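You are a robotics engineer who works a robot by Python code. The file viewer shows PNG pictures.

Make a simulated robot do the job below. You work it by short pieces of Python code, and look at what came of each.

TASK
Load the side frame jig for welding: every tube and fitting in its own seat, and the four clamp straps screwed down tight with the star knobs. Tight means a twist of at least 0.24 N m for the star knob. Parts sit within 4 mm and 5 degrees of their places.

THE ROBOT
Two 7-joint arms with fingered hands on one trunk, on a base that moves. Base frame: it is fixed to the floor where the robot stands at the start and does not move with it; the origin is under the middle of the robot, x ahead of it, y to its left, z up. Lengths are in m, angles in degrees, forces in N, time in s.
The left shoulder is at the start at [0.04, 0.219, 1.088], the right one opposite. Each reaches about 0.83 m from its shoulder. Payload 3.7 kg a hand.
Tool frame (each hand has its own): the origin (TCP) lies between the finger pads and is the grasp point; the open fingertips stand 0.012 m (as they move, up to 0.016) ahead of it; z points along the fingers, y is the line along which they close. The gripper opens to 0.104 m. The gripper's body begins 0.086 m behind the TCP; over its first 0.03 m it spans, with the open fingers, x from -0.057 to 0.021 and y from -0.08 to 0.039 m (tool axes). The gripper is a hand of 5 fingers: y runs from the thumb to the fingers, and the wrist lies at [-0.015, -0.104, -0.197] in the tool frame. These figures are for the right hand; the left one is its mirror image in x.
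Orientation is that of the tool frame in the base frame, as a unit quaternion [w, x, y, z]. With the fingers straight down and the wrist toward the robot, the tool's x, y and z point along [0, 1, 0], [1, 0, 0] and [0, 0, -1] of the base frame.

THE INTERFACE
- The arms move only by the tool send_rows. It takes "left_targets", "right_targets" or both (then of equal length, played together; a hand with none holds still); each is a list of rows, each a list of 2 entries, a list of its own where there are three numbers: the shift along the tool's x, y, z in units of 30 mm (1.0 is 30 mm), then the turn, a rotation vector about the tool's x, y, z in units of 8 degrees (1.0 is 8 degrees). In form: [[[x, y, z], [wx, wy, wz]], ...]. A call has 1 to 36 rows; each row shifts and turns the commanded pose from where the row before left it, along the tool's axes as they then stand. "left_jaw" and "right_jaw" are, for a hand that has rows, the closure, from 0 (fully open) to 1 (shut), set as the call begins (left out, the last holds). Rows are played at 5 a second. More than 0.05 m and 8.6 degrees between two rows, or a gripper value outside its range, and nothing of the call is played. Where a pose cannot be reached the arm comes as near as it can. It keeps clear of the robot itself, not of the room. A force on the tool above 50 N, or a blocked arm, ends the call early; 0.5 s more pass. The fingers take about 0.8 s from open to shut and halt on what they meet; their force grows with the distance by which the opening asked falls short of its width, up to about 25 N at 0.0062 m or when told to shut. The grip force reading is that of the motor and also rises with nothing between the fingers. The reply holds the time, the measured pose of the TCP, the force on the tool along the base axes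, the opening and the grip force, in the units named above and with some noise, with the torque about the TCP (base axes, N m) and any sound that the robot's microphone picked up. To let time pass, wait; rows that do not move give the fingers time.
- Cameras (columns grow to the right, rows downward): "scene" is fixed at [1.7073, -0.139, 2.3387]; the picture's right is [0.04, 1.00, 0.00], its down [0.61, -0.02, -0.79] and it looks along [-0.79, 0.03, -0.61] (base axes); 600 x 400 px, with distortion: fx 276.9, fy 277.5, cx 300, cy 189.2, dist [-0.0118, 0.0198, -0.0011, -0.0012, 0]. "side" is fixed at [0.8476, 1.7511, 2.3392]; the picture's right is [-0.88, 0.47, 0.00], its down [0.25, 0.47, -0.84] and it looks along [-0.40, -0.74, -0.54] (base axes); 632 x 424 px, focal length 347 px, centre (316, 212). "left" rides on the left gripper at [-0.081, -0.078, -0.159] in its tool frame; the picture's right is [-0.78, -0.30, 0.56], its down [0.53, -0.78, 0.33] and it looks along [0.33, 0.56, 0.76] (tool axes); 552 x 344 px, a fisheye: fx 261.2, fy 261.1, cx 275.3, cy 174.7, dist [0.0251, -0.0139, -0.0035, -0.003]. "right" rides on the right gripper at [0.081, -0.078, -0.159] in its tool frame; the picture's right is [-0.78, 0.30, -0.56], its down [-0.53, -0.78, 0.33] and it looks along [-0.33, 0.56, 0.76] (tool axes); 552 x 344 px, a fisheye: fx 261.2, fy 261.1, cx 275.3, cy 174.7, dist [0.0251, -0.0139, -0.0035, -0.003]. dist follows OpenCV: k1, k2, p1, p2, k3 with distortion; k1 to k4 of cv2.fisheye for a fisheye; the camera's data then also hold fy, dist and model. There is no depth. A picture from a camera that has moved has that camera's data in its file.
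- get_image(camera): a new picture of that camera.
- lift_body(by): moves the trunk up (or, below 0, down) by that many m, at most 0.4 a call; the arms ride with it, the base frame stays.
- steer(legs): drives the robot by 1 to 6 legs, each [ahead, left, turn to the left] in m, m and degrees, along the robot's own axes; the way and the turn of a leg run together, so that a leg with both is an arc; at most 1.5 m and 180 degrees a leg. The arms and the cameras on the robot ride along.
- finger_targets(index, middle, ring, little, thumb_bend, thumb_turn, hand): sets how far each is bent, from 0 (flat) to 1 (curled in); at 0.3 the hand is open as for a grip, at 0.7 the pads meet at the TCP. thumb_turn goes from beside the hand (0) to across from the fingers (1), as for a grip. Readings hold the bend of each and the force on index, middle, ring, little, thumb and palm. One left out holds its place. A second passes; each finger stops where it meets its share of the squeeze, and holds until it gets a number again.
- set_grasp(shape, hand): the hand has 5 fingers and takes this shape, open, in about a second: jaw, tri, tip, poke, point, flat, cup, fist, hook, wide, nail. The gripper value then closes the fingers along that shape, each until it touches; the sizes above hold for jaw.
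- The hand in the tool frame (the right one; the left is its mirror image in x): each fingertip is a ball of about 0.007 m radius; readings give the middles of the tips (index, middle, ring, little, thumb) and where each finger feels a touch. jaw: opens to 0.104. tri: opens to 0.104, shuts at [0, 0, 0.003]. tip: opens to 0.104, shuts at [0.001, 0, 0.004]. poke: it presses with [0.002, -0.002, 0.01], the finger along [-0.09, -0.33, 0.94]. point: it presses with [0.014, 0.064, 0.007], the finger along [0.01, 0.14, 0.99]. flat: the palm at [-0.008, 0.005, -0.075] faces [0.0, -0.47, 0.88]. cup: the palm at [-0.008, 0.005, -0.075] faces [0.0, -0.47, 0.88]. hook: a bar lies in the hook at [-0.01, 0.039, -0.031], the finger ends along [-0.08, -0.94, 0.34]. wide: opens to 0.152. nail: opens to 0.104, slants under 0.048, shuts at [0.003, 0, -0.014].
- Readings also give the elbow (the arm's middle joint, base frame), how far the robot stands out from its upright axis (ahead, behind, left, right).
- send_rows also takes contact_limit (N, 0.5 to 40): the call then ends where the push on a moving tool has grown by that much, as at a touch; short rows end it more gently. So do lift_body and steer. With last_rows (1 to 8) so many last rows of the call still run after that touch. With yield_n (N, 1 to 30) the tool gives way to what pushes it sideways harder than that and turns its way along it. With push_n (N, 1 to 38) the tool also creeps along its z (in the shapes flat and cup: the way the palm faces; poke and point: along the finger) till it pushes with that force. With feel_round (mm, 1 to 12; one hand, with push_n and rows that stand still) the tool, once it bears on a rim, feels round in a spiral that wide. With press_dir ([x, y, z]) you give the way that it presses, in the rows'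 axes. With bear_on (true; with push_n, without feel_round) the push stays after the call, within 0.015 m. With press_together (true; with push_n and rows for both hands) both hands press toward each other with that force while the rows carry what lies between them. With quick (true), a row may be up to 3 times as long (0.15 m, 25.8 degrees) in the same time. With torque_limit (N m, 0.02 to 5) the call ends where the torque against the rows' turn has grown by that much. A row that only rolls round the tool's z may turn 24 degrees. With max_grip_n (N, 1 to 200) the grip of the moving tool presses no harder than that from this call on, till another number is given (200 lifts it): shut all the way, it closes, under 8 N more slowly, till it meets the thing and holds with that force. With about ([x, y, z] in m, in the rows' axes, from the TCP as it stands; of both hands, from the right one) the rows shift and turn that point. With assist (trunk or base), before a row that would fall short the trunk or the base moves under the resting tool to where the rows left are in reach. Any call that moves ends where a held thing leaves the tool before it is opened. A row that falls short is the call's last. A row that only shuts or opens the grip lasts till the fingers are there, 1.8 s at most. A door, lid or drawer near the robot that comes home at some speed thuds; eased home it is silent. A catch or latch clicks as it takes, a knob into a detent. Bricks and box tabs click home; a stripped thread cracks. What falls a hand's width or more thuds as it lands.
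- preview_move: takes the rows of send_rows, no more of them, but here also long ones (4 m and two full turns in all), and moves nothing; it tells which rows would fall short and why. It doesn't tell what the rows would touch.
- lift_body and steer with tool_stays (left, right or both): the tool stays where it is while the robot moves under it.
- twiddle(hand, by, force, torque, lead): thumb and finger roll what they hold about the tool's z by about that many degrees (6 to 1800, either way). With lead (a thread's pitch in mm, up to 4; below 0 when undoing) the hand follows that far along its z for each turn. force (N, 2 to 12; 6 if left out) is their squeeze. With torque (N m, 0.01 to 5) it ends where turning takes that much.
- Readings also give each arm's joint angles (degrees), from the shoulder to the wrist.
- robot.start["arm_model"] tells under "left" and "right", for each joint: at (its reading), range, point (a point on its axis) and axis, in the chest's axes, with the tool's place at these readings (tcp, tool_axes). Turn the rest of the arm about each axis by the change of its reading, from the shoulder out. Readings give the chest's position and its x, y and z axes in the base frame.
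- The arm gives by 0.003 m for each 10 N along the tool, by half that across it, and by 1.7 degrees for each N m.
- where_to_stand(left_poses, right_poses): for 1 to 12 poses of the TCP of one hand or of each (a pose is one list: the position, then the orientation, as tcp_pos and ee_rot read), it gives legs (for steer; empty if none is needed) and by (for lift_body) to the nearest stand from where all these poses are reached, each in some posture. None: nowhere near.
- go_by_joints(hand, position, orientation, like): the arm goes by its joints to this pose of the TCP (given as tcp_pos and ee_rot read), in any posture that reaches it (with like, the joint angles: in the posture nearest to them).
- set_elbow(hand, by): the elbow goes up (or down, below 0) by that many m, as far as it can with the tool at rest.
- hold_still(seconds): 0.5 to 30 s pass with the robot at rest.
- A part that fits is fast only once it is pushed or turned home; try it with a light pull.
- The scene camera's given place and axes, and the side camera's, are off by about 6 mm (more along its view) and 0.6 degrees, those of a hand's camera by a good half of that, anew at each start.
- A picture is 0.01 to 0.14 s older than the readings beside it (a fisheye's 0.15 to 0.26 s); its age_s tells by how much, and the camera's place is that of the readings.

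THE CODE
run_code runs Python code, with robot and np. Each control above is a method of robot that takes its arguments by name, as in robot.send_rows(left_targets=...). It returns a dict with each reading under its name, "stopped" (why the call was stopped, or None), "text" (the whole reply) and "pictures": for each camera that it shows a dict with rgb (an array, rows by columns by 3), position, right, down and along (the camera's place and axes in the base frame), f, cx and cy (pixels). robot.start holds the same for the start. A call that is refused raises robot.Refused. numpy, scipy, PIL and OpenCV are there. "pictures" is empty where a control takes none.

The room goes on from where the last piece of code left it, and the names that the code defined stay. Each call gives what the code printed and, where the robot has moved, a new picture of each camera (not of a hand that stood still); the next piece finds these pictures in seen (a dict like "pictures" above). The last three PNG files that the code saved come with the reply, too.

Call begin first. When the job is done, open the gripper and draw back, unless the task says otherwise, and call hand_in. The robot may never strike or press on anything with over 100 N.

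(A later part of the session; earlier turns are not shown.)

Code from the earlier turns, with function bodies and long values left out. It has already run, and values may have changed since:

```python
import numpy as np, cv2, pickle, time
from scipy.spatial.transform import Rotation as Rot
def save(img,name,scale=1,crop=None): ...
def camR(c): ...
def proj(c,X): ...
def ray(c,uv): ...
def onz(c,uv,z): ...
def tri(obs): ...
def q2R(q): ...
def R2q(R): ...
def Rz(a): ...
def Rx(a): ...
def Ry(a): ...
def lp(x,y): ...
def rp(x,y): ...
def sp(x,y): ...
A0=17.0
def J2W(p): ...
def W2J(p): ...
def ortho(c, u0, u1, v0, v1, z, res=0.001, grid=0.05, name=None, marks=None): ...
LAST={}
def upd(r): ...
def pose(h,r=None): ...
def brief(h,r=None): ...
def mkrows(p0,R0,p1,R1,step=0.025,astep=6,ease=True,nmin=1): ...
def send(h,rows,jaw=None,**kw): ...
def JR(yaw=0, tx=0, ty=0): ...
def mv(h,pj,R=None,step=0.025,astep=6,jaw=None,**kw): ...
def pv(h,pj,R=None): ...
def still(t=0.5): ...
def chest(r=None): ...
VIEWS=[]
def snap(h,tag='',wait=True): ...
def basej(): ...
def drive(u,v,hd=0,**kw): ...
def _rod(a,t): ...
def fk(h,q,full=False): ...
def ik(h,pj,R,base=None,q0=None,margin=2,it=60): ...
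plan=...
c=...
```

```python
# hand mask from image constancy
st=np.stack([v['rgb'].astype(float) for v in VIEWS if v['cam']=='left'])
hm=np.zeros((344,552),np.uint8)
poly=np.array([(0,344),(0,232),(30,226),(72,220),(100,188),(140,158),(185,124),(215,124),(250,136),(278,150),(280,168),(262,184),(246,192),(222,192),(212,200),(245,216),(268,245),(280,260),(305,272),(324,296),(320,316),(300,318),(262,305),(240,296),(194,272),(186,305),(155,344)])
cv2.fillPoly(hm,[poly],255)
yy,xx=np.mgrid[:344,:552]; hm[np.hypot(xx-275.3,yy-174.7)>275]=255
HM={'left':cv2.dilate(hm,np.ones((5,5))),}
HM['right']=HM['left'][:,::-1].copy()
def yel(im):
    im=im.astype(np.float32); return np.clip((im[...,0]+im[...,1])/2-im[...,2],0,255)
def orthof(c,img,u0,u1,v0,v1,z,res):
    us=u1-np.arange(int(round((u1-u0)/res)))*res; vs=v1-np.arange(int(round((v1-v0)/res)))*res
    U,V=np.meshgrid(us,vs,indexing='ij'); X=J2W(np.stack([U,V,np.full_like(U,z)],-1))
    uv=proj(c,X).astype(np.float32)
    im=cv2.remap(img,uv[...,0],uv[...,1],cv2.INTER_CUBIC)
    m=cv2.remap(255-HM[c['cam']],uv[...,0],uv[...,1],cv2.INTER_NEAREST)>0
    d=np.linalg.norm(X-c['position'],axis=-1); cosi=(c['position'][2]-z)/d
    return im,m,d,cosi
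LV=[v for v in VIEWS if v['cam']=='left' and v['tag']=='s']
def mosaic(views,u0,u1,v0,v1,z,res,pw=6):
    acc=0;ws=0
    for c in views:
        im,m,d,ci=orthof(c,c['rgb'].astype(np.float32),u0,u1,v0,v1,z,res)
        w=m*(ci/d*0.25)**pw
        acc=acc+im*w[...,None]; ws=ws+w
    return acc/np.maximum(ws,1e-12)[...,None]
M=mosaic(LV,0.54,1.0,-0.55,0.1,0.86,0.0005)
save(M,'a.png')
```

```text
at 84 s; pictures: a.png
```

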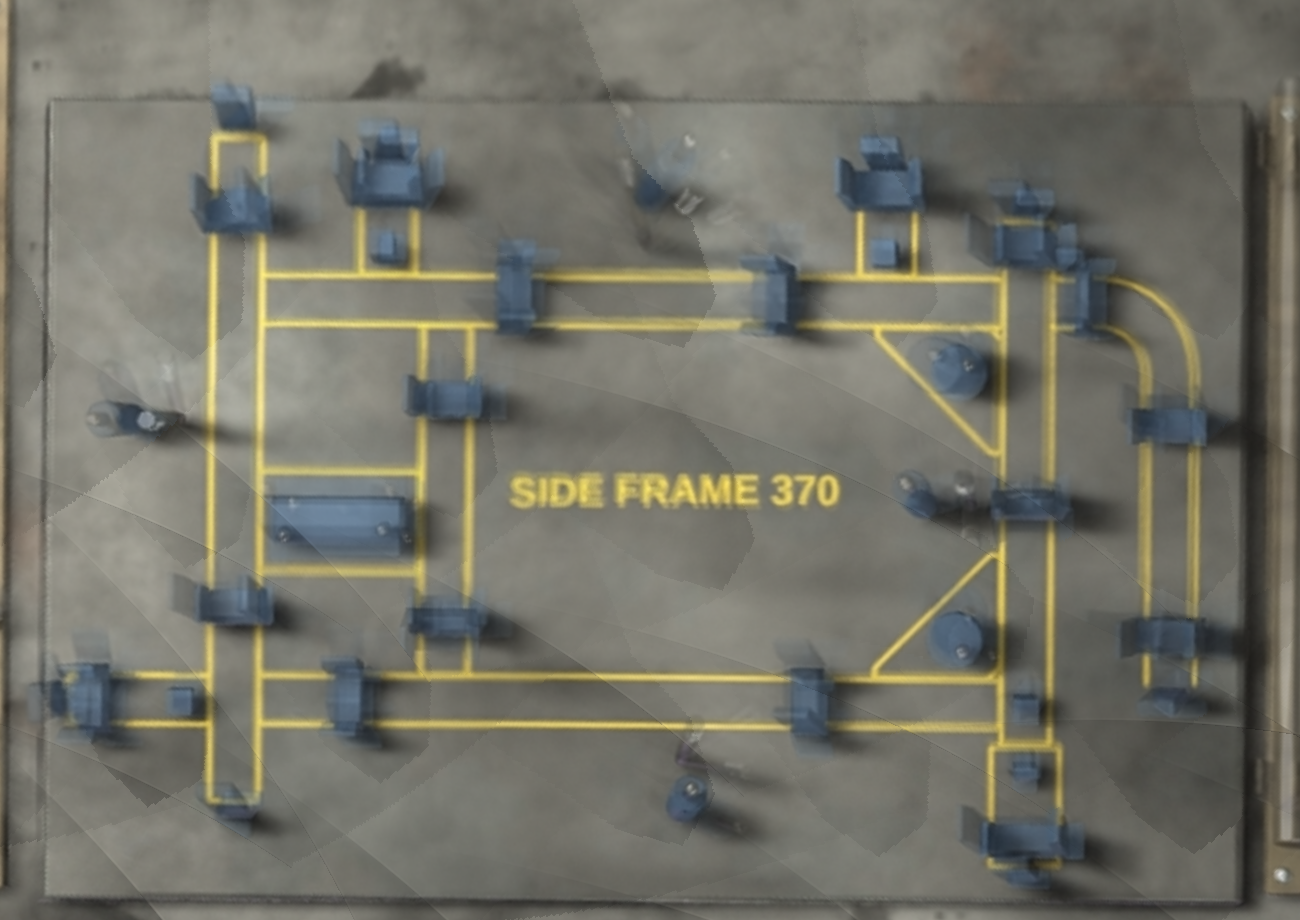

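```python
px=[(214,137),(263,137),(262,275),(262,323),(361,273),(415,273),(424,325),(471,325),(260,471),(422,471),(260,571),(421,571),(209,675),(209,723),(259,675),(259,723),(420,674),(467,674),(875,677),(1000,679),(1000,728),(992,746),(1059,745),(997,553),(997,454),(877,329),(1002,278),(861,276),(915,277),(1052,327),(525,491),(630,491),(700,491),(750,492),(815,492)]
LM=np.array([(1.0-y*0.0005,0.1-x*0.0005,0.86) for x,y in px])
def subpix(res):
    _,mx,_,(x,y)=cv2.minMaxLoc(res)
    if not(0<x<res.shape[1]-1 and 0<y<res.shape[0]-1): return None,0
    dx=0.5*(res[y,x-1]-res[y,x+1])/(res[y,x-1]-2*mx+res[y,x+1]); dy=0.5*(res[y-1,x]-res[y+1,x])/(res[y-1,x]-2*mx+res[y+1,x])
    return np.array([x+dx,y+dy]),mx
RES=0.0004; TH=0.008; SR=0.006
def patch(c,p,half):
    if 'yel' not in c:
        im=c['rgb'].astype(np.float32); c['yel']=np.clip(yel(im)-15,0,255)
    return orthof(c,c['yel'],p[0]-half,p[0]+half+RES,p[1]-half-RES,p[1]+half,p[2],RES)
def patch(c,p,half):
    if 'yel' not in c:
        im=c['rgb'].astype(np.float32); c['yel']=np.clip(yel(im)-15,0,255).astype(np.float32)
    n=int(round(half/RES)); k=np.arange(n,-n-1,-1)*RES
    U,V=np.meshgrid(p[0]+k,p[1]+k,indexing='ij'); X=J2W(np.stack([U,V,np.full_like(U,p[2])],-1))
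    uv=proj(c,X).astype(np.float32)
    im=cv2.remap(c['yel'],uv[...,0],uv[...,1],cv2.INTER_CUBIC)
    m=cv2.remap(255-HM[c['cam']],uv[...,0],uv[...,1],cv2.INTER_NEAREST)>0
    d=np.linalg.norm(X[n,n]-c['position']); return im,m.all(),d,(c['position'][2]-p[2])/d
def match(c,p,T,thr=0.88):
    im,ok,d,ci=patch(c,p,TH+SR)
    if not ok or ci<0.55 or im.max()<15: return None
    xy,sc=subpix(cv2.matchTemplate(im,T,cv2.TM_CCOEFF_NORMED))
    if sc<thr: return None
    off=(xy-round(SR/RES))*RES
    return proj(c,J2W([p[0]-off[1],p[1]-off[0],p[2]]))
TPL=[];OBS=[]
for i,p in enumerate(LM):
    cand=[(patch(c,p,TH),c) for c in LV]; cand=[(a,c) for a,c in cand if a[1]]
    cand.sort(key=lambda t:-t[0][3]/t[0][2])
    best=None
    for a,c in cand[:3]:
        T=a[0]; ob=[(cc['id'],match(cc,p,T)) for cc in LV]; ob=[o for o in ob if o[1] is not None]
        if best is None or len(ob)>len(best[1]): best=(T,ob)
    TPL.append(best[0]); OBS+= [(vid,i,uv) for vid,uv in best[1]]
print(len(OBS),np.bincount([o[0] for o in OBS]),np.bincount([o[1] for o in OBS]))
# SIFT tracks on the rest of the room
sift=cv2.SIFT_create(contrastThreshold=0.03)
for c in LV:
    g=cv2.resize(cv2.cvtColor(c['rgb'],cv2.COLOR_RGB2GRAY),None,fx=2,fy=2,interpolation=cv2.INTER_CUBIC)
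    kp,de=sift.detectAndCompute(g,cv2.resize(255-HM['left'],None,fx=2,fy=2,interpolation=cv2.INTER_NEAREST))
    c['kp']=np.array([k.pt for k in kp])/2-0.375; c['de']=de
par={}
def find(a):
    while par.setdefault(a,a)!=a: a=par[a]
    return a
bf=cv2.BFMatcher()
for i,a in enumerate(LV):
    for b in LV[i+1:]:
        for m,n in bf.knnMatch(a['de'],b['de'],k=2):
            if m.distance<0.65*n.distance:
                d1=ray(a,a['kp'][m.queryIdx]); d2=ray(b,b['kp'][m.trainIdx]); t=b['position']-a['position']; nn=np.cross(t,d1); nn/=np.linalg.norm(nn)
                if abs(nn@d2)<0.015: par[find((a['id'],m.queryIdx))]=find((b['id'],m.trainIdx))
tr={}
for k in list(par): tr.setdefault(find(k),[]).append(k)
TR=[]
for t in tr.values():
    if len(t)>=4 and len({a for a,b in t})==len(t):
        ob=[(VIEWS[a],VIEWS[a]['kp'][b]) for a,b in t]; X,e=tri(ob)
        if np.abs(e).max()<3.5: TR.append((X,[(a,VIEWS[a]['kp'][b]) for a,b in t]))
print(len(TR),sum(len(t[1]) for t in TR))
```

```text
217 [ 0  0  4  2  3 16  9 18 20 10 17 22 16 19 12  8 12 15  5  4  2  0  0  3] [6 7 7 5 8 7 7 6 5 5 2 6 4 4 6 6 5 6 6 6 6 5 4 7 4 8 9 8 8 9 7 8 7 6 7]
718 4719
at 84 s; pictures: none, as the robot has not moved
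```

```python
from scipy.sparse import lil_matrix
for c in VIEWS:
    if 'p0' not in c: c['p0']=np.array(c['position']); c['R0']=camR(c)
def setcam(c,he,dv=np.zeros(6)):
    R=c['R0']@Rot.from_rotvec(he[3:]).as_matrix(); p=c['p0']+c['R0']@he[:3]
    R=Rot.from_rotvec(dv[3:]).as_matrix()@R; p=p+dv[:3]
    c['position']=p; c['right'],c['down'],c['along']=R.T
ids=[c['id'] for c in LV]; nv=len(ids); nl=len(LM); nt=len(TR)
byv={i:[] for i in ids}
for vid,i,uv in OBS: byv[vid].append((i,uv,1/0.2))
for j,(X,ob) in enumerate(TR):
    for vid,uv in ob: byv[vid].append((nl+j,uv,1/0.5))
BV={i:(np.array([o[0] for o in byv[i]]),np.array([o[1] for o in byv[i]]),np.array([o[2] for o in byv[i]])) for i in ids}
def unpack(x):
    he=x[:6]*1e-3; dv=x[6:6+6*nv].reshape(nv,6)*1e-3; z=x[6+6*nv]*1e-3; o=7+6*nv
    Lm=np.c_[x[o:o+2*nl].reshape(nl,2)*1e-3,np.full(nl,z)]; T=x[o+2*nl:].reshape(nt,3)*1e-3
    return he,dv,Lm,T
SP,SA=0.0004,0.0008
def resf(x):
    he,dv,Lm,T=unpack(x); X=np.vstack([J2W(Lm),T]); out=[]
    for k,i in enumerate(ids):
        c=VIEWS[i]; setcam(c,he,dv[k]); ix,uv,w=BV[i]
        out.append(((proj(c,X[ix])-uv)*w[:,None]).ravel())
    out.append((dv/np.array([SP]*3+[SA]*3)).ravel()); out.append(he/np.array([.004]*3+[.007]*3))
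    return np.concatenate(out)
x0=np.concatenate([np.zeros(6+6*nv),[860],LM[:,:2].ravel()*1e3,np.array([t[0] for t in TR]).ravel()*1e3])
r0=resf(x0); Sp=lil_matrix((len(r0),len(x0)),dtype=int); row=0; o=7+6*nv
for k,i in enumerate(ids):
    for j in BV[i][0]:
        Sp[row:row+2,:6]=1; Sp[row:row+2,6+6*k:12+6*k]=1
        if j<nl: Sp[row:row+2,6+6*nv]=1; Sp[row:row+2,o+2*j:o+2*j+2]=1
        else: Sp[row:row+2,o+2*nl+3*(j-nl):o+2*nl+3*(j-nl)+3]=1
        row+=2
for k in range(6*nv): Sp[row+k,6+k]=1
for k in range(6): Sp[row+6*nv+k,k]=1
from scipy.optimize._numdiff import approx_derivative
import scipy.sparse as sps, scipy.sparse.linalg as spl
def gn(resf,x,Sp,its=10,ndata=None):
    for it in range(its):
        r=resf(x); J=approx_derivative(resf,x,sparsity=Sp,method='2-point',abs_step=1e-3).tocsr()
        w=1/np.sqrt(1+(r/2)**2); 
        if ndata: w[ndata:]=1
        W=sps.diags(w**2); H=(J.T@W@J+1e-8*sps.eye(len(x))).tocsc(); x=x-spl.spsolve(H,J.T@(w**2*r))
    return x,H
x,H=gn(resf,x0,Sp,10,row); r=resf(x); he,dv,Lm,T=unpack(x)
print('rms',np.sqrt(np.mean(r[:row]**2)),np.median(np.abs(r[:row])),'was',np.median(np.abs(r0[:row])))
print('he mm',he[:3]*1e3,'deg',np.degrees(he[3:]),'z',Lm[0,2])
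Cv=spl.spsolve(H,np.eye(len(x))[:,[0,1,2,3,4,5,6+6*nv]]); print('sd',np.sqrt(np.diag(Cv[[0,1,2,3,4,5,6+6*nv]])))
print(np.c_[ids,np.round(dv[:,:3]*1e3,2),np.round(np.degrees(dv[:,3:]),2)])
M=mosaic(LV,0.54,1.0,-0.55,0.1,Lm[0,2],0.0005); save(M,'a.png')
```

```text
rms 0.7510750156904469 0.22326190675383373 was 0.6145037164379801
he mm [-1.8224 -2.0437  3.1624] deg [-0.1576  0.0988 -0.4519] z 0.8626833791701415
sd [2.2348 1.3608 3.0081 0.4556 0.4814 0.386  3.9401]
[[ 2.   -0.67 -0.62  0.04 -0.01  0.02 -0.07]
 [ 3.    0.22  0.56 -0.03  0.07 -0.04  0.07]
 [ 4.    0.02 -0.49  0.15 -0.02 -0.02 -0.02]
 [ 5.    0.07 -0.07  0.18  0.07 -0.02 -0.05]
 [ 6.    0.19  0.09  0.21  0.04  0.01  0.11]
 [ 7.   -0.12 -0.66  0.7   0.07 -0.06 -0.01]
 [ 8.   -0.12 -0.72 -0.14  0.05 -0.02 -0.04]
 [ 9.    0.52  0.51 -0.5  -0.06 -0.03 -0.02]
 [10.    0.89  0.58 -1.06 -0.06  0.03 -0.  ]
 [11.   -0.19  0.35 -0.23  0.08  0.07  0.01]
 [12.   -0.44 -0.25  0.84  0.05 -0.    0.01]
 [13.    0.4  -0.02  0.55 -0.02 -0.03 -0.01]
 [14.   -0.21 -0.53 -0.12 -0.08  0.01 -0.03]
 [15.    0.24  0.53 -0.16 -0.   -0.02 -0.14]
 [16.    0.49  0.71  0.14 -0.04  0.03 -0.01]
 [17.   -0.5   0.34 -0.12 -0.01  0.02  0.02]
 [18.   -0.75  0.49  0.02  0.03  0.01  0.01]
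 [19.   -0.24  0.22  0.07 -0.02  0.03  0.04]
 [20.    0.49 -0.6  -0.35 -0.04  0.03 -0.06]
 [21.   -0.21  0.02 -0.18  0.    0.05  0.05]
 [22.    0.12 -0.01 -0.07 -0.05 -0.04  0.07]
 [23.    0.06 -0.46 -0.58 -0.02  0.   -0.01]
 [24.   -0.26  0.12  0.35 -0.01 -0.08  0.13]
 [25.   -0.02 -0.1   0.3   0.01 -0.03 -0.05]]
at 84 s; pictures: a.png
```

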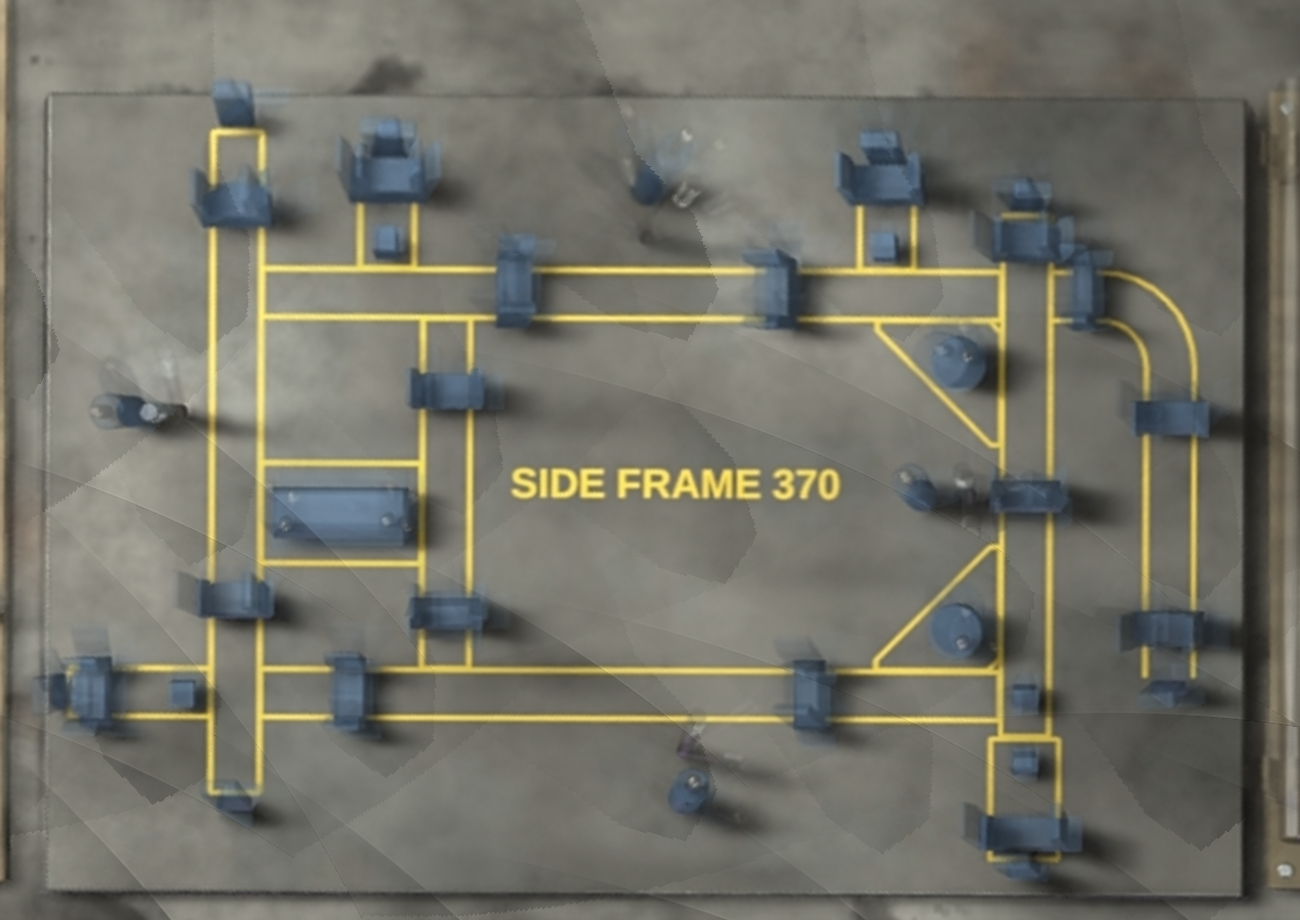

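```python
r=mv('left',[0.76,-0.45,1.03],JR(-10))
plan=[(0.74,-0.36,1.0,-70,0,0),(0.70,-0.30,1.0,-110,0,0),(0.68,-0.26,1.0,-140,0,0),(0.72,-0.30,1.02,-60,0,0),(0.80,-0.30,1.0,30,0,0),(0.80,-0.30,0.99,55,15,0),(0.78,-0.30,0.98,10,30,0),(0.72,-0.33,0.98,-30,30,-20),(0.74,-0.30,1.0,-30,0,25),(0.80,-0.27,1.0,0,-15,15)]
for u,v,z,y,tx,ty in plan:
    print(ik('left',[u,v,z],JR(y,tx,ty)), np.round(JR(y,tx,ty)[:,2]@Rz(A0),2))
```

```text
(array([ 79.5,  51.9, -76.7,  84.9, 107.4, -65.8, -42.9]), np.float64(0.0)) [ 0.  0. -1.]
(array([ 79.6,  49.8, -74.9,  70.8, 118.5, -94. , -87.8]), np.float64(0.0)) [ 0.  0. -1.]
(array([  81.5,   46.1,  -76.8,   63.4,  114.4, -112.8, -116.3]), np.float64(0.0)) [ 0.  0. -1.]
(array([ 80.4,  62.6, -75.7,  91. , 106.9, -65. , -36.5]), np.float64(0.0)) [ 0.  0. -1.]
(array([ 82.8,  46.1, -82.2,  92.8,  49.3, -83.7,  76.9]), np.float64(0.0)) [ 0.  0. -1.]
(array([ 83.6,  38.3, -79.8,  75.4,  61.6, -94.7,  89.1]), np.float64(0.0)) [-0.15 -0.21 -0.97]
(array([ 84.9,  38.2, -81.9,  64.1,  80.3, -87. ,  35.1]), np.float64(0.0)) [-0.49 -0.09 -0.87]
(array([ 81. ,  44.6, -78.8,  71.6,  99. , -85.2,   6.6]), np.float64(0.0)) [-0.58 -0.06 -0.81]
(array([ 84.3,  61.5, -88.1, 113.9,  49.2, -63. ,  23.3]), np.float64(0.0)) [ 0.21  0.37 -0.91]
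(array([ 79.9,  57. , -86.3, 105.1,  31.9, -66.1,  57.7]), np.float64(0.0)) [ 0.25  0.26 -0.93]
at 87 s; pictures: scene, left, side
```

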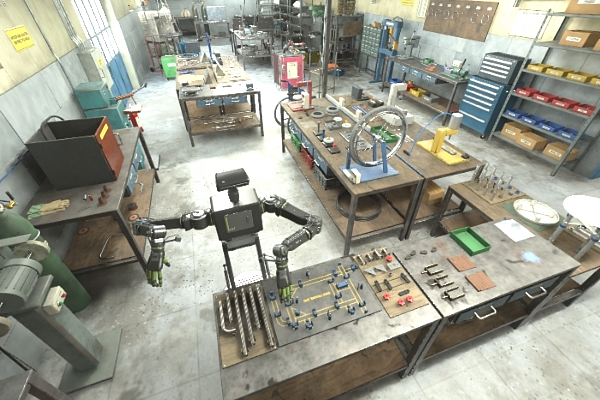

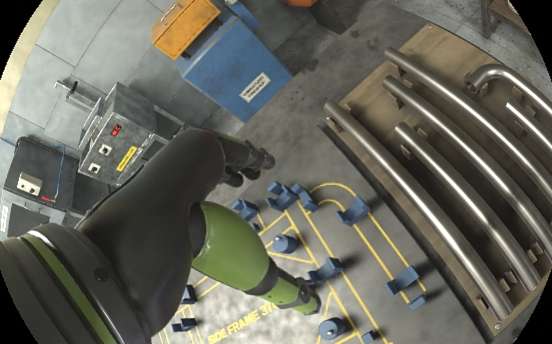

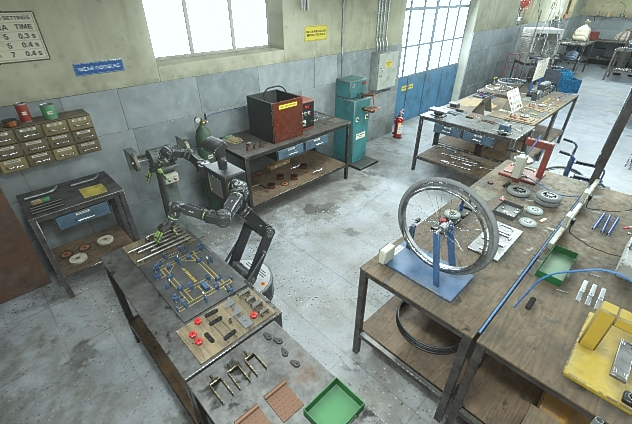

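```python
plan=[(0.74,-0.36,1.0,-70,0,0),(0.70,-0.30,1.0,-110,0,0),(0.68,-0.26,1.0,-135,0,0),(0.72,-0.30,1.02,-60,0,0),(0.80,-0.30,1.0,30,0,0),(0.80,-0.30,1.01,55,15,0),(0.78,-0.30,1.01,10,30,0),(0.72,-0.33,1.02,-30,30,-20),(0.74,-0.30,1.01,-30,0,25),(0.80,-0.27,1.01,0,-15,15),(0.74,-0.2,1.01,-20,-25,0),(0.8,-0.2,1.1,0,10,-10)]
for u,v,z,y,tx,ty in plan:
    r=mv('left',[u,v,z],JR(y,tx,ty)); c=snap('left','s'); brief('left'); print(c['id'],LAST['left_joint angles'])
save(VIEWS[26]['rgb'],'a.png',2.5);save(VIEWS[27]['rgb'],'b.png',2.5);save(VIEWS[34]['rgb'],'c.png',2.5)
```

```text
left J [ 740.4 -359.6  998.6] yaw -70.2 tilt 0.3 F [0.1, -0.3, -0.7] T [-0.01, 0.01, 0.01] open 0.1041 grip 0.0 stop None t 90.6
26 [76.0, 51.4, -71.8, 85.2, 105.0, -67.7, -42.2]
left J [ 701.4 -300.5 1001. ] yaw -109.7 tilt 0.2 F [0.3, 0.2, 0.7] T [0.0, 0.01, 0.0] open 0.1041 grip 0.3 stop None t 93.1
27 [77.3, 49.6, -70.8, 72.0, 116.1, -95.0, -86.0]
left J [ 678.6 -260.3  999.1] yaw -135.1 tilt 0.2 F [-0.4, -0.1, 0.8] T [0.01, 0.02, 0.02] open 0.1041 grip 0.0 stop None t 95.3
28 [78.2, 47.7, -71.3, 66.0, 113.3, -111.7, -110.7]
left J [ 720.3 -298.6 1019.6] yaw -60.0 tilt 0.3 F [-1.0, 0.8, -0.2] T [0.01, 0.01, -0.01] open 0.1041 grip 0.0 stop None t 99.2
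29 [78.5, 62.6, -73.2, 91.8, 105.5, -65.5, -35.9]
left J [ 799.9 -301.5 1000.6] yaw 29.8 tilt 0.3 F [-0.1, -0.1, 1.0] T [-0.02, 0.0, 0.04] open 0.1041 grip 0.1 stop None t 103.4
30 [81.2, 46.2, -79.7, 93.9, 48.0, -85.0, 76.6]
left J [ 799.7 -299.7 1010.3] yaw 55.0 tilt 14.9 F [0.5, 1.0, -0.2] T [-0.01, -0.01, 0.01] open 0.1041 grip 0.1 stop None t 105.7
31 [82.7, 38.0, -74.2, 76.2, 59.1, -99.4, 87.6]
left J [ 781.4 -300.1 1009.5] yaw 10.2 tilt 29.9 F [0.3, 0.8, 0.0] T [0.01, 0.0, 0.01] open 0.1041 grip 0.0 stop None t 108.6
32 [83.1, 37.7, -71.9, 65.3, 74.9, -94.3, 35.1]
left J [ 718.3 -329.5 1019.6] yaw -30.3 tilt 35.6 F [0.2, -0.7, -0.4] T [0.01, -0.01, 0.02] open 0.1041 grip 0.1 stop None t 111.1
33 [77.8, 43.3, -65.2, 73.0, 93.1, -95.1, 9.2]
left J [ 741.2 -299.6 1010.4] yaw -29.8 tilt 25.0 F [-0.7, -0.6, -0.6] T [-0.02, 0.01, -0.03] open 0.1041 grip 0.0 stop None t 114.1
34 [72.4, 60.3, -71.5, 114.5, 48.1, -69.5, 18.2]
left J [ 800.2 -270.5 1010.2] yaw -0.4 tilt 21.2 F [-0.2, -0.6, 0.5] T [0.02, 0.02, -0.01] open 0.1041 grip 0.0 stop None t 116.7
35 [66.4, 55.3, -66.8, 106.1, 29.7, -71.8, 48.6]
left J [ 738.1 -201.6 1010.2] yaw -20.0 tilt 25.2 F [-0.2, 0.7, 0.4] T [-0.01, -0.04, 0.0] open 0.1041 grip 0.0 stop None t 119.9
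36 [57.8, 84.3, -68.1, 105.2, 83.8, -18.9, 0.9]
left J [ 802.1 -199.4 1098.6] yaw 0.1 tilt 13.8 F [0.1, -0.6, -0.2] T [0.02, 0.01, 0.01] open 0.1041 grip 0.0 stop None t 122.7
37 [88.3, 53.5, -66.9, 67.8, 82.7, -81.2, 16.4]
at 123 s; pictures: scene, left, side, a.png, b.png, c.png
```

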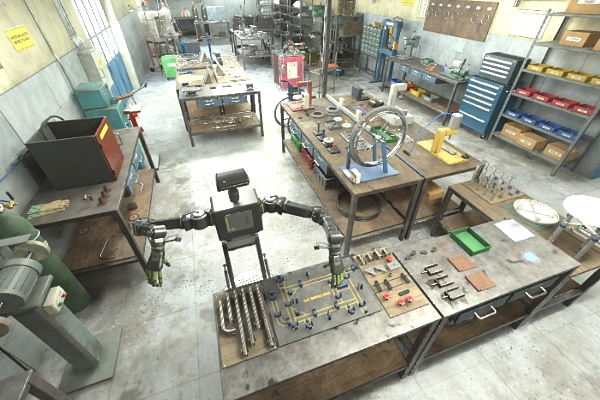

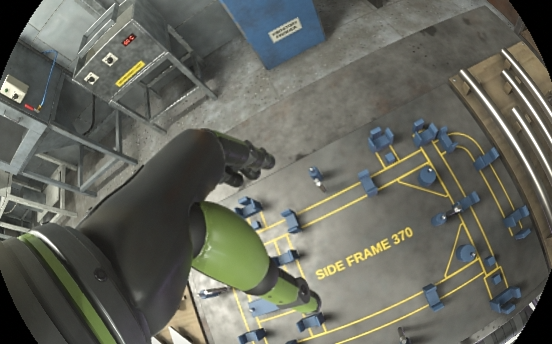

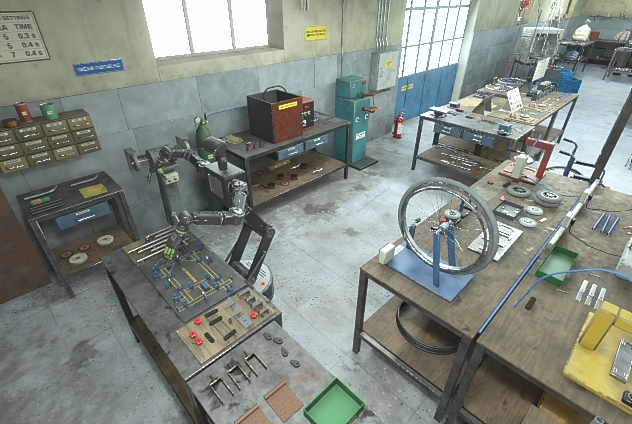

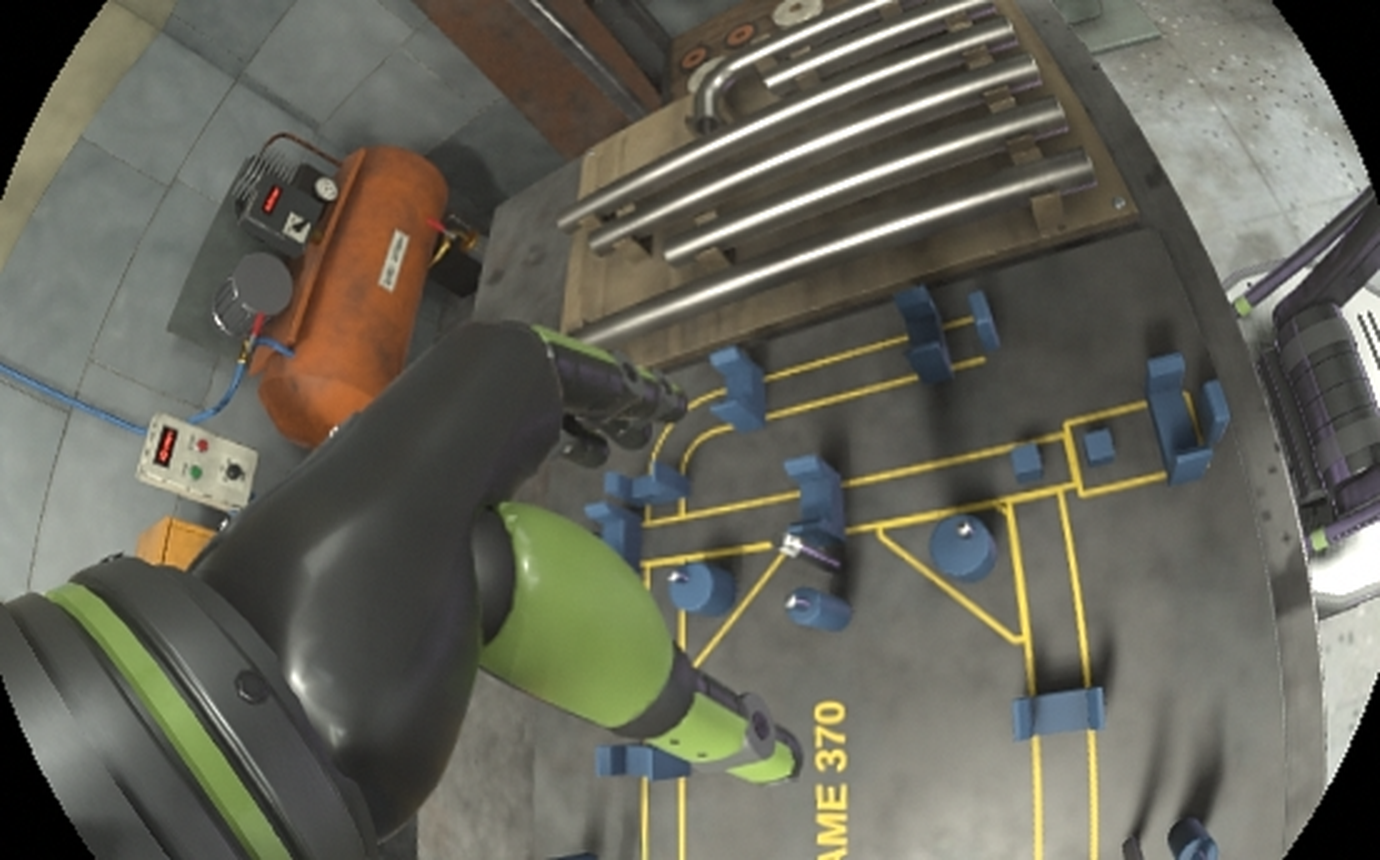

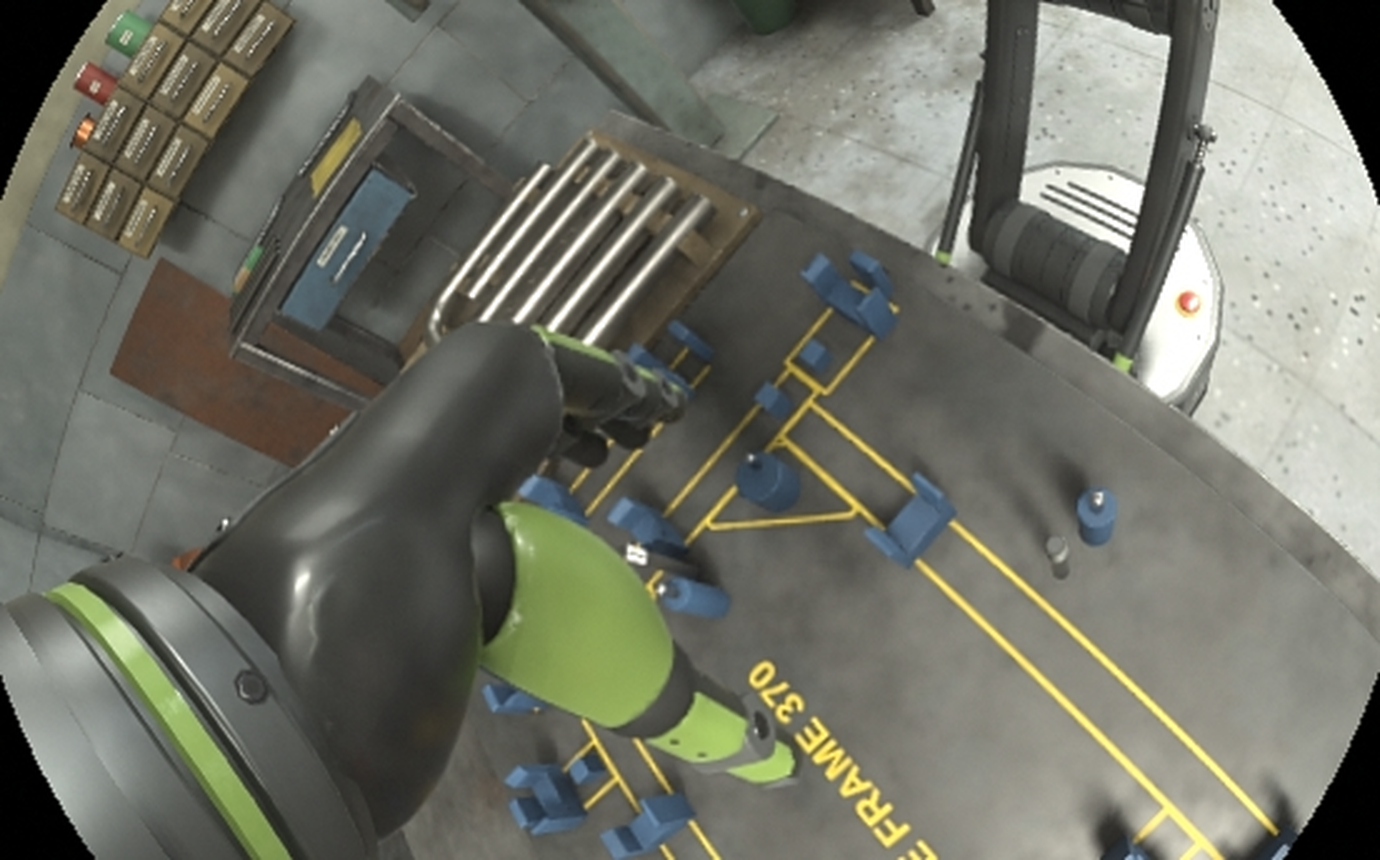

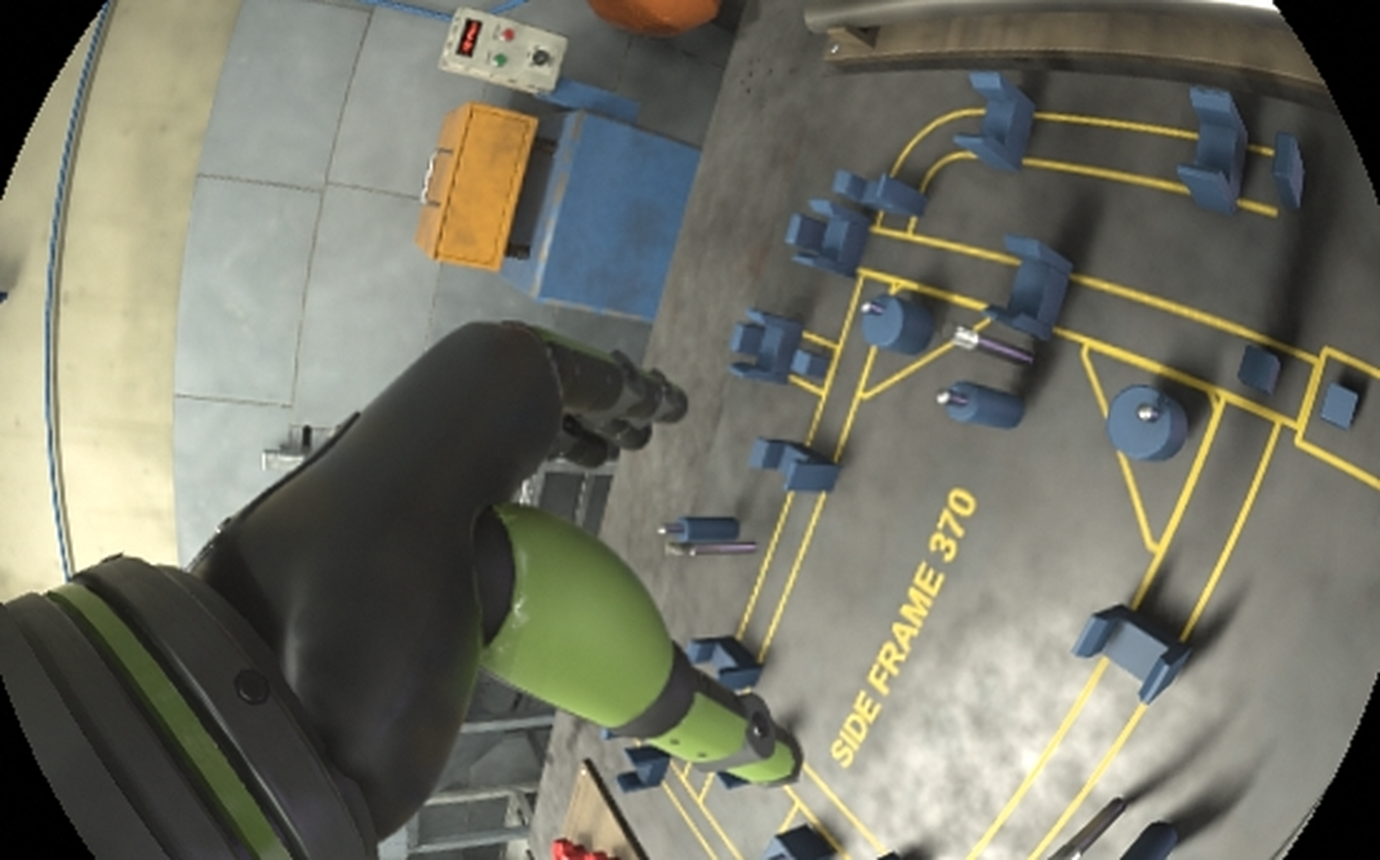

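```python
HE={'left':he.copy(),'right':np.zeros(6)}
for c in VIEWS:
    if 'p0' not in c: c['p0']=np.array(c['position']); c['R0']=camR(c); setcam(c,HE[c['cam']])
LM=Lm.copy()
def build(LV):
    global TPL
    TPL=[];OBS=[]
    for i,p in enumerate(LM):
        cand=[(patch(c,p,TH),c) for c in LV]; cand=[(a,c) for a,c in cand if a[1]]
        cand.sort(key=lambda t:-t[0][3]/t[0][2]); best=None
        for a,c in cand[:4]:
            T=a[0]; ob=[(cc['id'],match(cc,p,T,0.9)) for cc in LV]; ob=[o for o in ob if o[1] is not None]
            if best is None or len(ob)>len(best[1]): best=(T,ob)
        TPL.append(best[0]); OBS+= [(vid,i,uv) for vid,uv in best[1]]
    for c in LV:
        if 'kp' in c: continue
        g=cv2.resize(cv2.cvtColor(c['rgb'],cv2.COLOR_RGB2GRAY),None,fx=2,fy=2,interpolation=cv2.INTER_CUBIC)
        kp,de=sift.detectAndCompute(g,cv2.resize(255-HM[c['cam']],None,fx=2,fy=2,interpolation=cv2.INTER_NEAREST))
        c['kp']=np.array([k.pt for k in kp])/2-0.375; c['de']=de
    par.clear()
    for i,a in enumerate(LV):
        ra=ray(a,a['kp'])
        for b in LV[i+1:]:
            rb=ray(b,b['kp']); t=b['position']-a['position']
            for m,n in bf.knnMatch(a['de'],b['de'],k=2):
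                if m.distance<0.65*n.distance:
                    nn=np.cross(t,ra[m.queryIdx]); nn/=np.linalg.norm(nn)
                    if abs(nn@rb[m.trainIdx])<0.008: par[find((a['id'],m.queryIdx))]=find((b['id'],m.trainIdx))
    tr={}
    for k in list(par): tr.setdefault(find(k),[]).append(k)
    TR=[]
    for t in tr.values():
        if len(t)>=4 and len({a for a,b in t})==len(t):
            ob=[(VIEWS[a],VIEWS[a]['kp'][b]) for a,b in t]; X,e=tri(ob)
            if np.abs(e).max()<2.0: TR.append((X,[(a,VIEWS[a]['kp'][b]) for a,b in t]))
    return OBS,TR
def BA(LV,OBS,TR):
    global ids,nv,nl,nt,BV
    ids=[c['id'] for c in LV]; nv=len(ids); nl=len(LM); nt=len(TR)
    byv={i:[] for i in ids}
    for vid,i,uv in OBS: byv[vid].append((i,uv,1/0.2))
    for j,(X,ob) in enumerate(TR):
        for vid,uv in ob: byv[vid].append((nl+j,uv,1/0.5))
    BV={i:(np.array([o[0] for o in byv[i]],int),np.array([o[1] for o in byv[i]]).reshape(-1,2),np.array([o[2] for o in byv[i]])) for i in ids}
    x0=np.concatenate([HE['left']*1e3,np.zeros(6*nv),[LM[0,2]*1e3],LM[:,:2].ravel()*1e3,np.array([t[0] for t in TR]).ravel()*1e3])
    r0=resf(x0); Sp=lil_matrix((len(r0),len(x0)),dtype=int); row=0; o=7+6*nv
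    for k,i in enumerate(ids):
        for j in BV[i][0]:
            Sp[row:row+2,:6]=1; Sp[row:row+2,6+6*k:12+6*k]=1
            if j<nl: Sp[row:row+2,6+6*nv]=1; Sp[row:row+2,o+2*j:o+2*j+2]=1
            else: Sp[row:row+2,o+2*nl+3*(j-nl):o+2*nl+3*(j-nl)+3]=1
            row+=2
    for k in range(6*nv): Sp[row+k,6+k]=1
    for k in range(6): Sp[row+6*nv+k,k]=1
    x,H=gn(resf,x0,Sp,8,row); r=resf(x); he,dv,Lm,T=unpack(x)
    print('rms',np.sqrt(np.mean(r[:row]**2)),np.median(np.abs(r[:row])))
    print('he mm',he[:3]*1e3,'deg',np.degrees(he[3:]),'z',Lm[0,2])
    Cv=spl.spsolve(H,np.eye(len(x))[:,[0,1,2,3,4,5,6+6*nv]]); print('sd',np.sqrt(np.diag(Cv[[0,1,2,3,4,5,6+6*nv]])))
    print(np.c_[ids,np.round(W2J(dv[:,:3])*1e3,2),np.round(np.degrees(dv[:,3:]),2)])
    return he,dv,Lm
SP,SA=0.0006,0.001
LV=[v for v in VIEWS if v['cam']=='left' and v['tag']=='s']
OBS,TR=build(LV); print(len(OBS),len(TR))
he,dv,Lm=BA(LV,OBS,TR); HE['left']=he.copy(); LM=Lm.copy()
```

```text
347 1010
rms 0.5747899671120561 0.22592900441210872
he mm [-2.1747 -1.6101  2.7064] deg [-0.2008  0.1223 -0.4499] z 0.8629661240334865
sd [0.3675 0.2629 0.4555 0.3813 0.3739 0.3816 0.5598]
[[ 2.   -0.79 -0.43  0.14  0.    0.03 -0.08]
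 [ 3.    0.43  0.54 -0.06  0.08 -0.03  0.05]
 [ 4.   -0.04 -0.5   0.14  0.   -0.   -0.04]
 [ 5.    0.03 -0.23  0.16  0.06 -0.02 -0.07]
 [ 6.    0.26 -0.12  0.31  0.04  0.02  0.08]
 [ 7.   -0.13 -0.55  0.92  0.09 -0.04 -0.02]
 [ 8.   -0.15 -0.62 -0.34  0.06 -0.03 -0.06]
 [ 9.    0.81  0.36 -0.82 -0.04 -0.03 -0.03]
 [10.    1.09  0.27 -1.12 -0.08  0.03 -0.01]
 [11.   -0.13  0.24 -0.02  0.08  0.08 -0.02]
 [12.   -0.65 -0.29  1.32  0.05  0.02 -0.  ]
 [13.    0.33 -0.28  0.8  -0.03 -0.02 -0.02]
 [14.   -0.25 -0.58 -0.07 -0.07  0.02 -0.04]
 [15.    0.54  0.37 -0.28  0.02 -0.   -0.14]
 [16.    0.88  0.43  0.15 -0.02  0.04 -0.01]
 [17.   -0.26  0.37  0.05 -0.01  0.03  0.02]
 [18.   -0.66  0.53  0.09  0.01 -0.    0.  ]
 [19.   -0.09  0.34  0.06  0.    0.05  0.03]
 [20.    0.38 -0.93 -0.64 -0.02  0.04 -0.06]
 [21.   -0.27  0.03 -0.25  0.01  0.05  0.05]
 [22.    0.1  -0.21 -0.04 -0.04 -0.03  0.07]
 [23.   -0.09 -0.62 -0.77 -0.02 -0.01 -0.02]
 [24.   -0.38  0.24  0.52 -0.02 -0.09  0.13]
 [25.   -0.01 -0.02  0.36  0.   -0.02 -0.06]
 [26.   -0.13 -0.38 -0.14  0.    0.    0.05]
 [27.    0.26  0.21 -0.59 -0.02 -0.01 -0.02]
 [28.   -0.34  0.04 -0.32  0.07 -0.02  0.06]
 [29.   -0.56  0.54  0.98  0.02 -0.01  0.06]
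 [30.   -1.04  0.72 -0.94  0.   -0.06  0.01]
 [31.    0.08 -0.21  0.35  0.02 -0.01  0.03]
 [32.   -0.12 -1.24  0.7   0.03 -0.08 -0.  ]
 [33.    0.63  0.49  0.12  0.02 -0.09  0.03]
 [34.   -0.31 -0.36  0.14 -0.05 -0.02  0.1 ]
 [35.   -0.66  1.33  0.43 -0.05  0.09  0.06]
 [36.    0.79 -0.33 -1.03 -0.02 -0.   -0.03]
 [37.    0.42  0.84 -0.29 -0.03 -0.06 -0.03]]
at 123 s; pictures: none, as the robot has not moved
```

```python
s1=np.polyfit(LM[[12,14,16,17,18,19],1],LM[[12,14,16,17,18,19],0],1)[0]; s2=np.polyfit(LM[[2,4,5,26,27,28],1],LM[[2,4,5,26,27,28],0],1)[0]
print(np.degrees([s1,s2]))
W=J2W(LM); A0=A0-np.degrees((s1+s2)/2); print(A0)
# keep templates valid (tiny turn)
LM=W2J(W); print(np.round(LM[:,:2]*1000,1).tolist())
ZP=LM[0,2]
lib6=r'''
def vis(c,pj,marg=0.0):
    uv=proj(c,J2W(pj)); x,y=int(round(uv[0])),int(round(uv[1]))
    return 6<=x<546 and 6<=y<338 and HM[c['cam']][y,x]==0
def local(c,pj,half=0.04,n=320,top=False):
    # virtual pinhole looking at pj, picture-up = +z (or +u if top)
    X0=J2W(pj); d=X0-c['position']; D=np.linalg.norm(d); d/=D
    up=J2W([1,0,0]) if (top or abs(d[2])>0.985) else np.array([0,0,1.])
    r=np.cross(d,up); r/=np.linalg.norm(r); dn=np.cross(d,r)
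    f=D/(half*2/n)
    vc={'position':c['position'],'right':r,'down':dn,'along':d,'f':f,'cx':n/2-.5,'cy':n/2-.5}
    g=np.stack(np.meshgrid(np.arange(n),np.arange(n)),-1).astype(float)
    uv=proj(c,c['position']+ray(vc,g)).astype(np.float32)
    vc['rgb']=cv2.remap(c['rgb'],uv[...,0],uv[...,1],cv2.INTER_LANCZOS4); vc['id']=c['id']
    return vc
def drawl(im,vc,lines,col=(255,0,0),alpha=0.6):
    ov=im.copy()
    for Ls in lines:
        uv=proj(vc,J2W(np.array(Ls,float)))
        if len(uv)==1: cv2.circle(ov,tuple(int(a) for a in np.round(uv[0]*16)),32,col,-1,cv2.LINE_AA,4)
        else: cv2.polylines(ov,[np.round(uv*16).astype(np.int32)],False,col,1,cv2.LINE_AA,4)
    return cv2.addWeighted(ov,alpha,im,1-alpha,0)
def circ(c,r,ax=2,n=32):
    t=np.linspace(0,2*np.pi,n+1); P=np.zeros((n+1,3)); a,b=[i for i in range(3) if i!=ax]
    P[:,a]=r*np.cos(t); P[:,b]=r*np.sin(t); return P+np.array(c)
def box(u0,u1,v0,v1,z0,z1):
    L=[[(u0,v0,z),(u1,v0,z),(u1,v1,z),(u0,v1,z),(u0,v0,z)] for z in(z0,z1)]
    return L+[[(u,v,z0),(u,v,z1)] for u in(u0,u1) for v in (v0,v1)]
LOC=[]
def sheet(pj,name,views=None,half=0.04,n=340,k=8,lines=None,cols=4,top=False,gain=1.0,pool=None):
    global LOC
    if views is None:
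        cs=[c for c in (pool or LV) if vis(c,pj)]
        cs.sort(key=lambda c:np.linalg.norm(c['position']-J2W(pj))); cs=cs[:k]
    else: cs=[VIEWS[i] if isinstance(i,int) else i for i in views]
    LOC=[local(c,pj,half,n,top) for c in cs]; ims=[]
    for vc in LOC:
        im=np.clip(vc['rgb']*gain,0,255).astype(np.uint8)
        if lines is not None: im=drawl(im,vc,lines)
        d=W2J(vc['along']); cv2.putText(im,'%d az%.0f el%.0f'%(vc['id'],np.degrees(np.arctan2(d[1],d[0])),np.degrees(np.arcsin(-d[2]))),(3,13),0,0.45,(0,255,255),1,cv2.LINE_AA); ims.append(im)
    cols=min(cols,len(ims))
    while len(ims)%cols: ims.append(np.zeros_like(ims[0]))
    save(np.vstack([np.hstack(ims[i:i+cols]) for i in range(0,len(ims),cols)]),name)
    return (LOC,n,cols)
def stri(S,pts):
    loc,n,cols=S; ob=[(loc[int(y//n)*cols+int(x//n)],(x%n,y%n)) for x,y in pts]
    X,e=tri(ob); print(np.round(W2J(X)*1000,1),np.abs(e).max()); return W2J(X)
'''
open('lib6.py','w').write(lib6); exec(lib6)
S1=sheet([0.793,0.025,0.90],'a.png',half=0.05)
S2=sheet([0.685,-0.38,0.885],'b.png',half=0.035)
S3=sheet([0.74,-0.07,0.885],'c.png',half=0.05)
```

```text
[0.1755 0.365 ]
16.729732033645732
[[932.8, -2.1], [933.3, -25.9], [865.4, -26.5], [841.8, -26.7], [865.7, -77.3], [867.4, -101.8], [840.0, -106.1], [840.8, -131.9], [768.7, -26.5], [768.8, -108.6], [717.3, -26.4], [720.5, -108.4], [665.8, -1.8], [642.0, -2.0], [665.7, -26.4], [642.1, -26.8], [665.7, -107.3], [667.1, -130.3], [666.5, -335.6], [666.4, -396.7], [642.3, -396.7], [633.3, -392.8], [632.0, -425.6], [726.4, -393.1], [778.1, -392.9], [840.4, -334.5], [866.4, -396.5], [864.9, -325.9], [864.8, -352.9], [839.6, -419.9], [756.5, -161.0], [757.2, -213.1], [756.1, -243.2], [757.4, -272.4], [759.2, -301.5]]
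at 123 s; pictures: a.png, b.png, c.png
```

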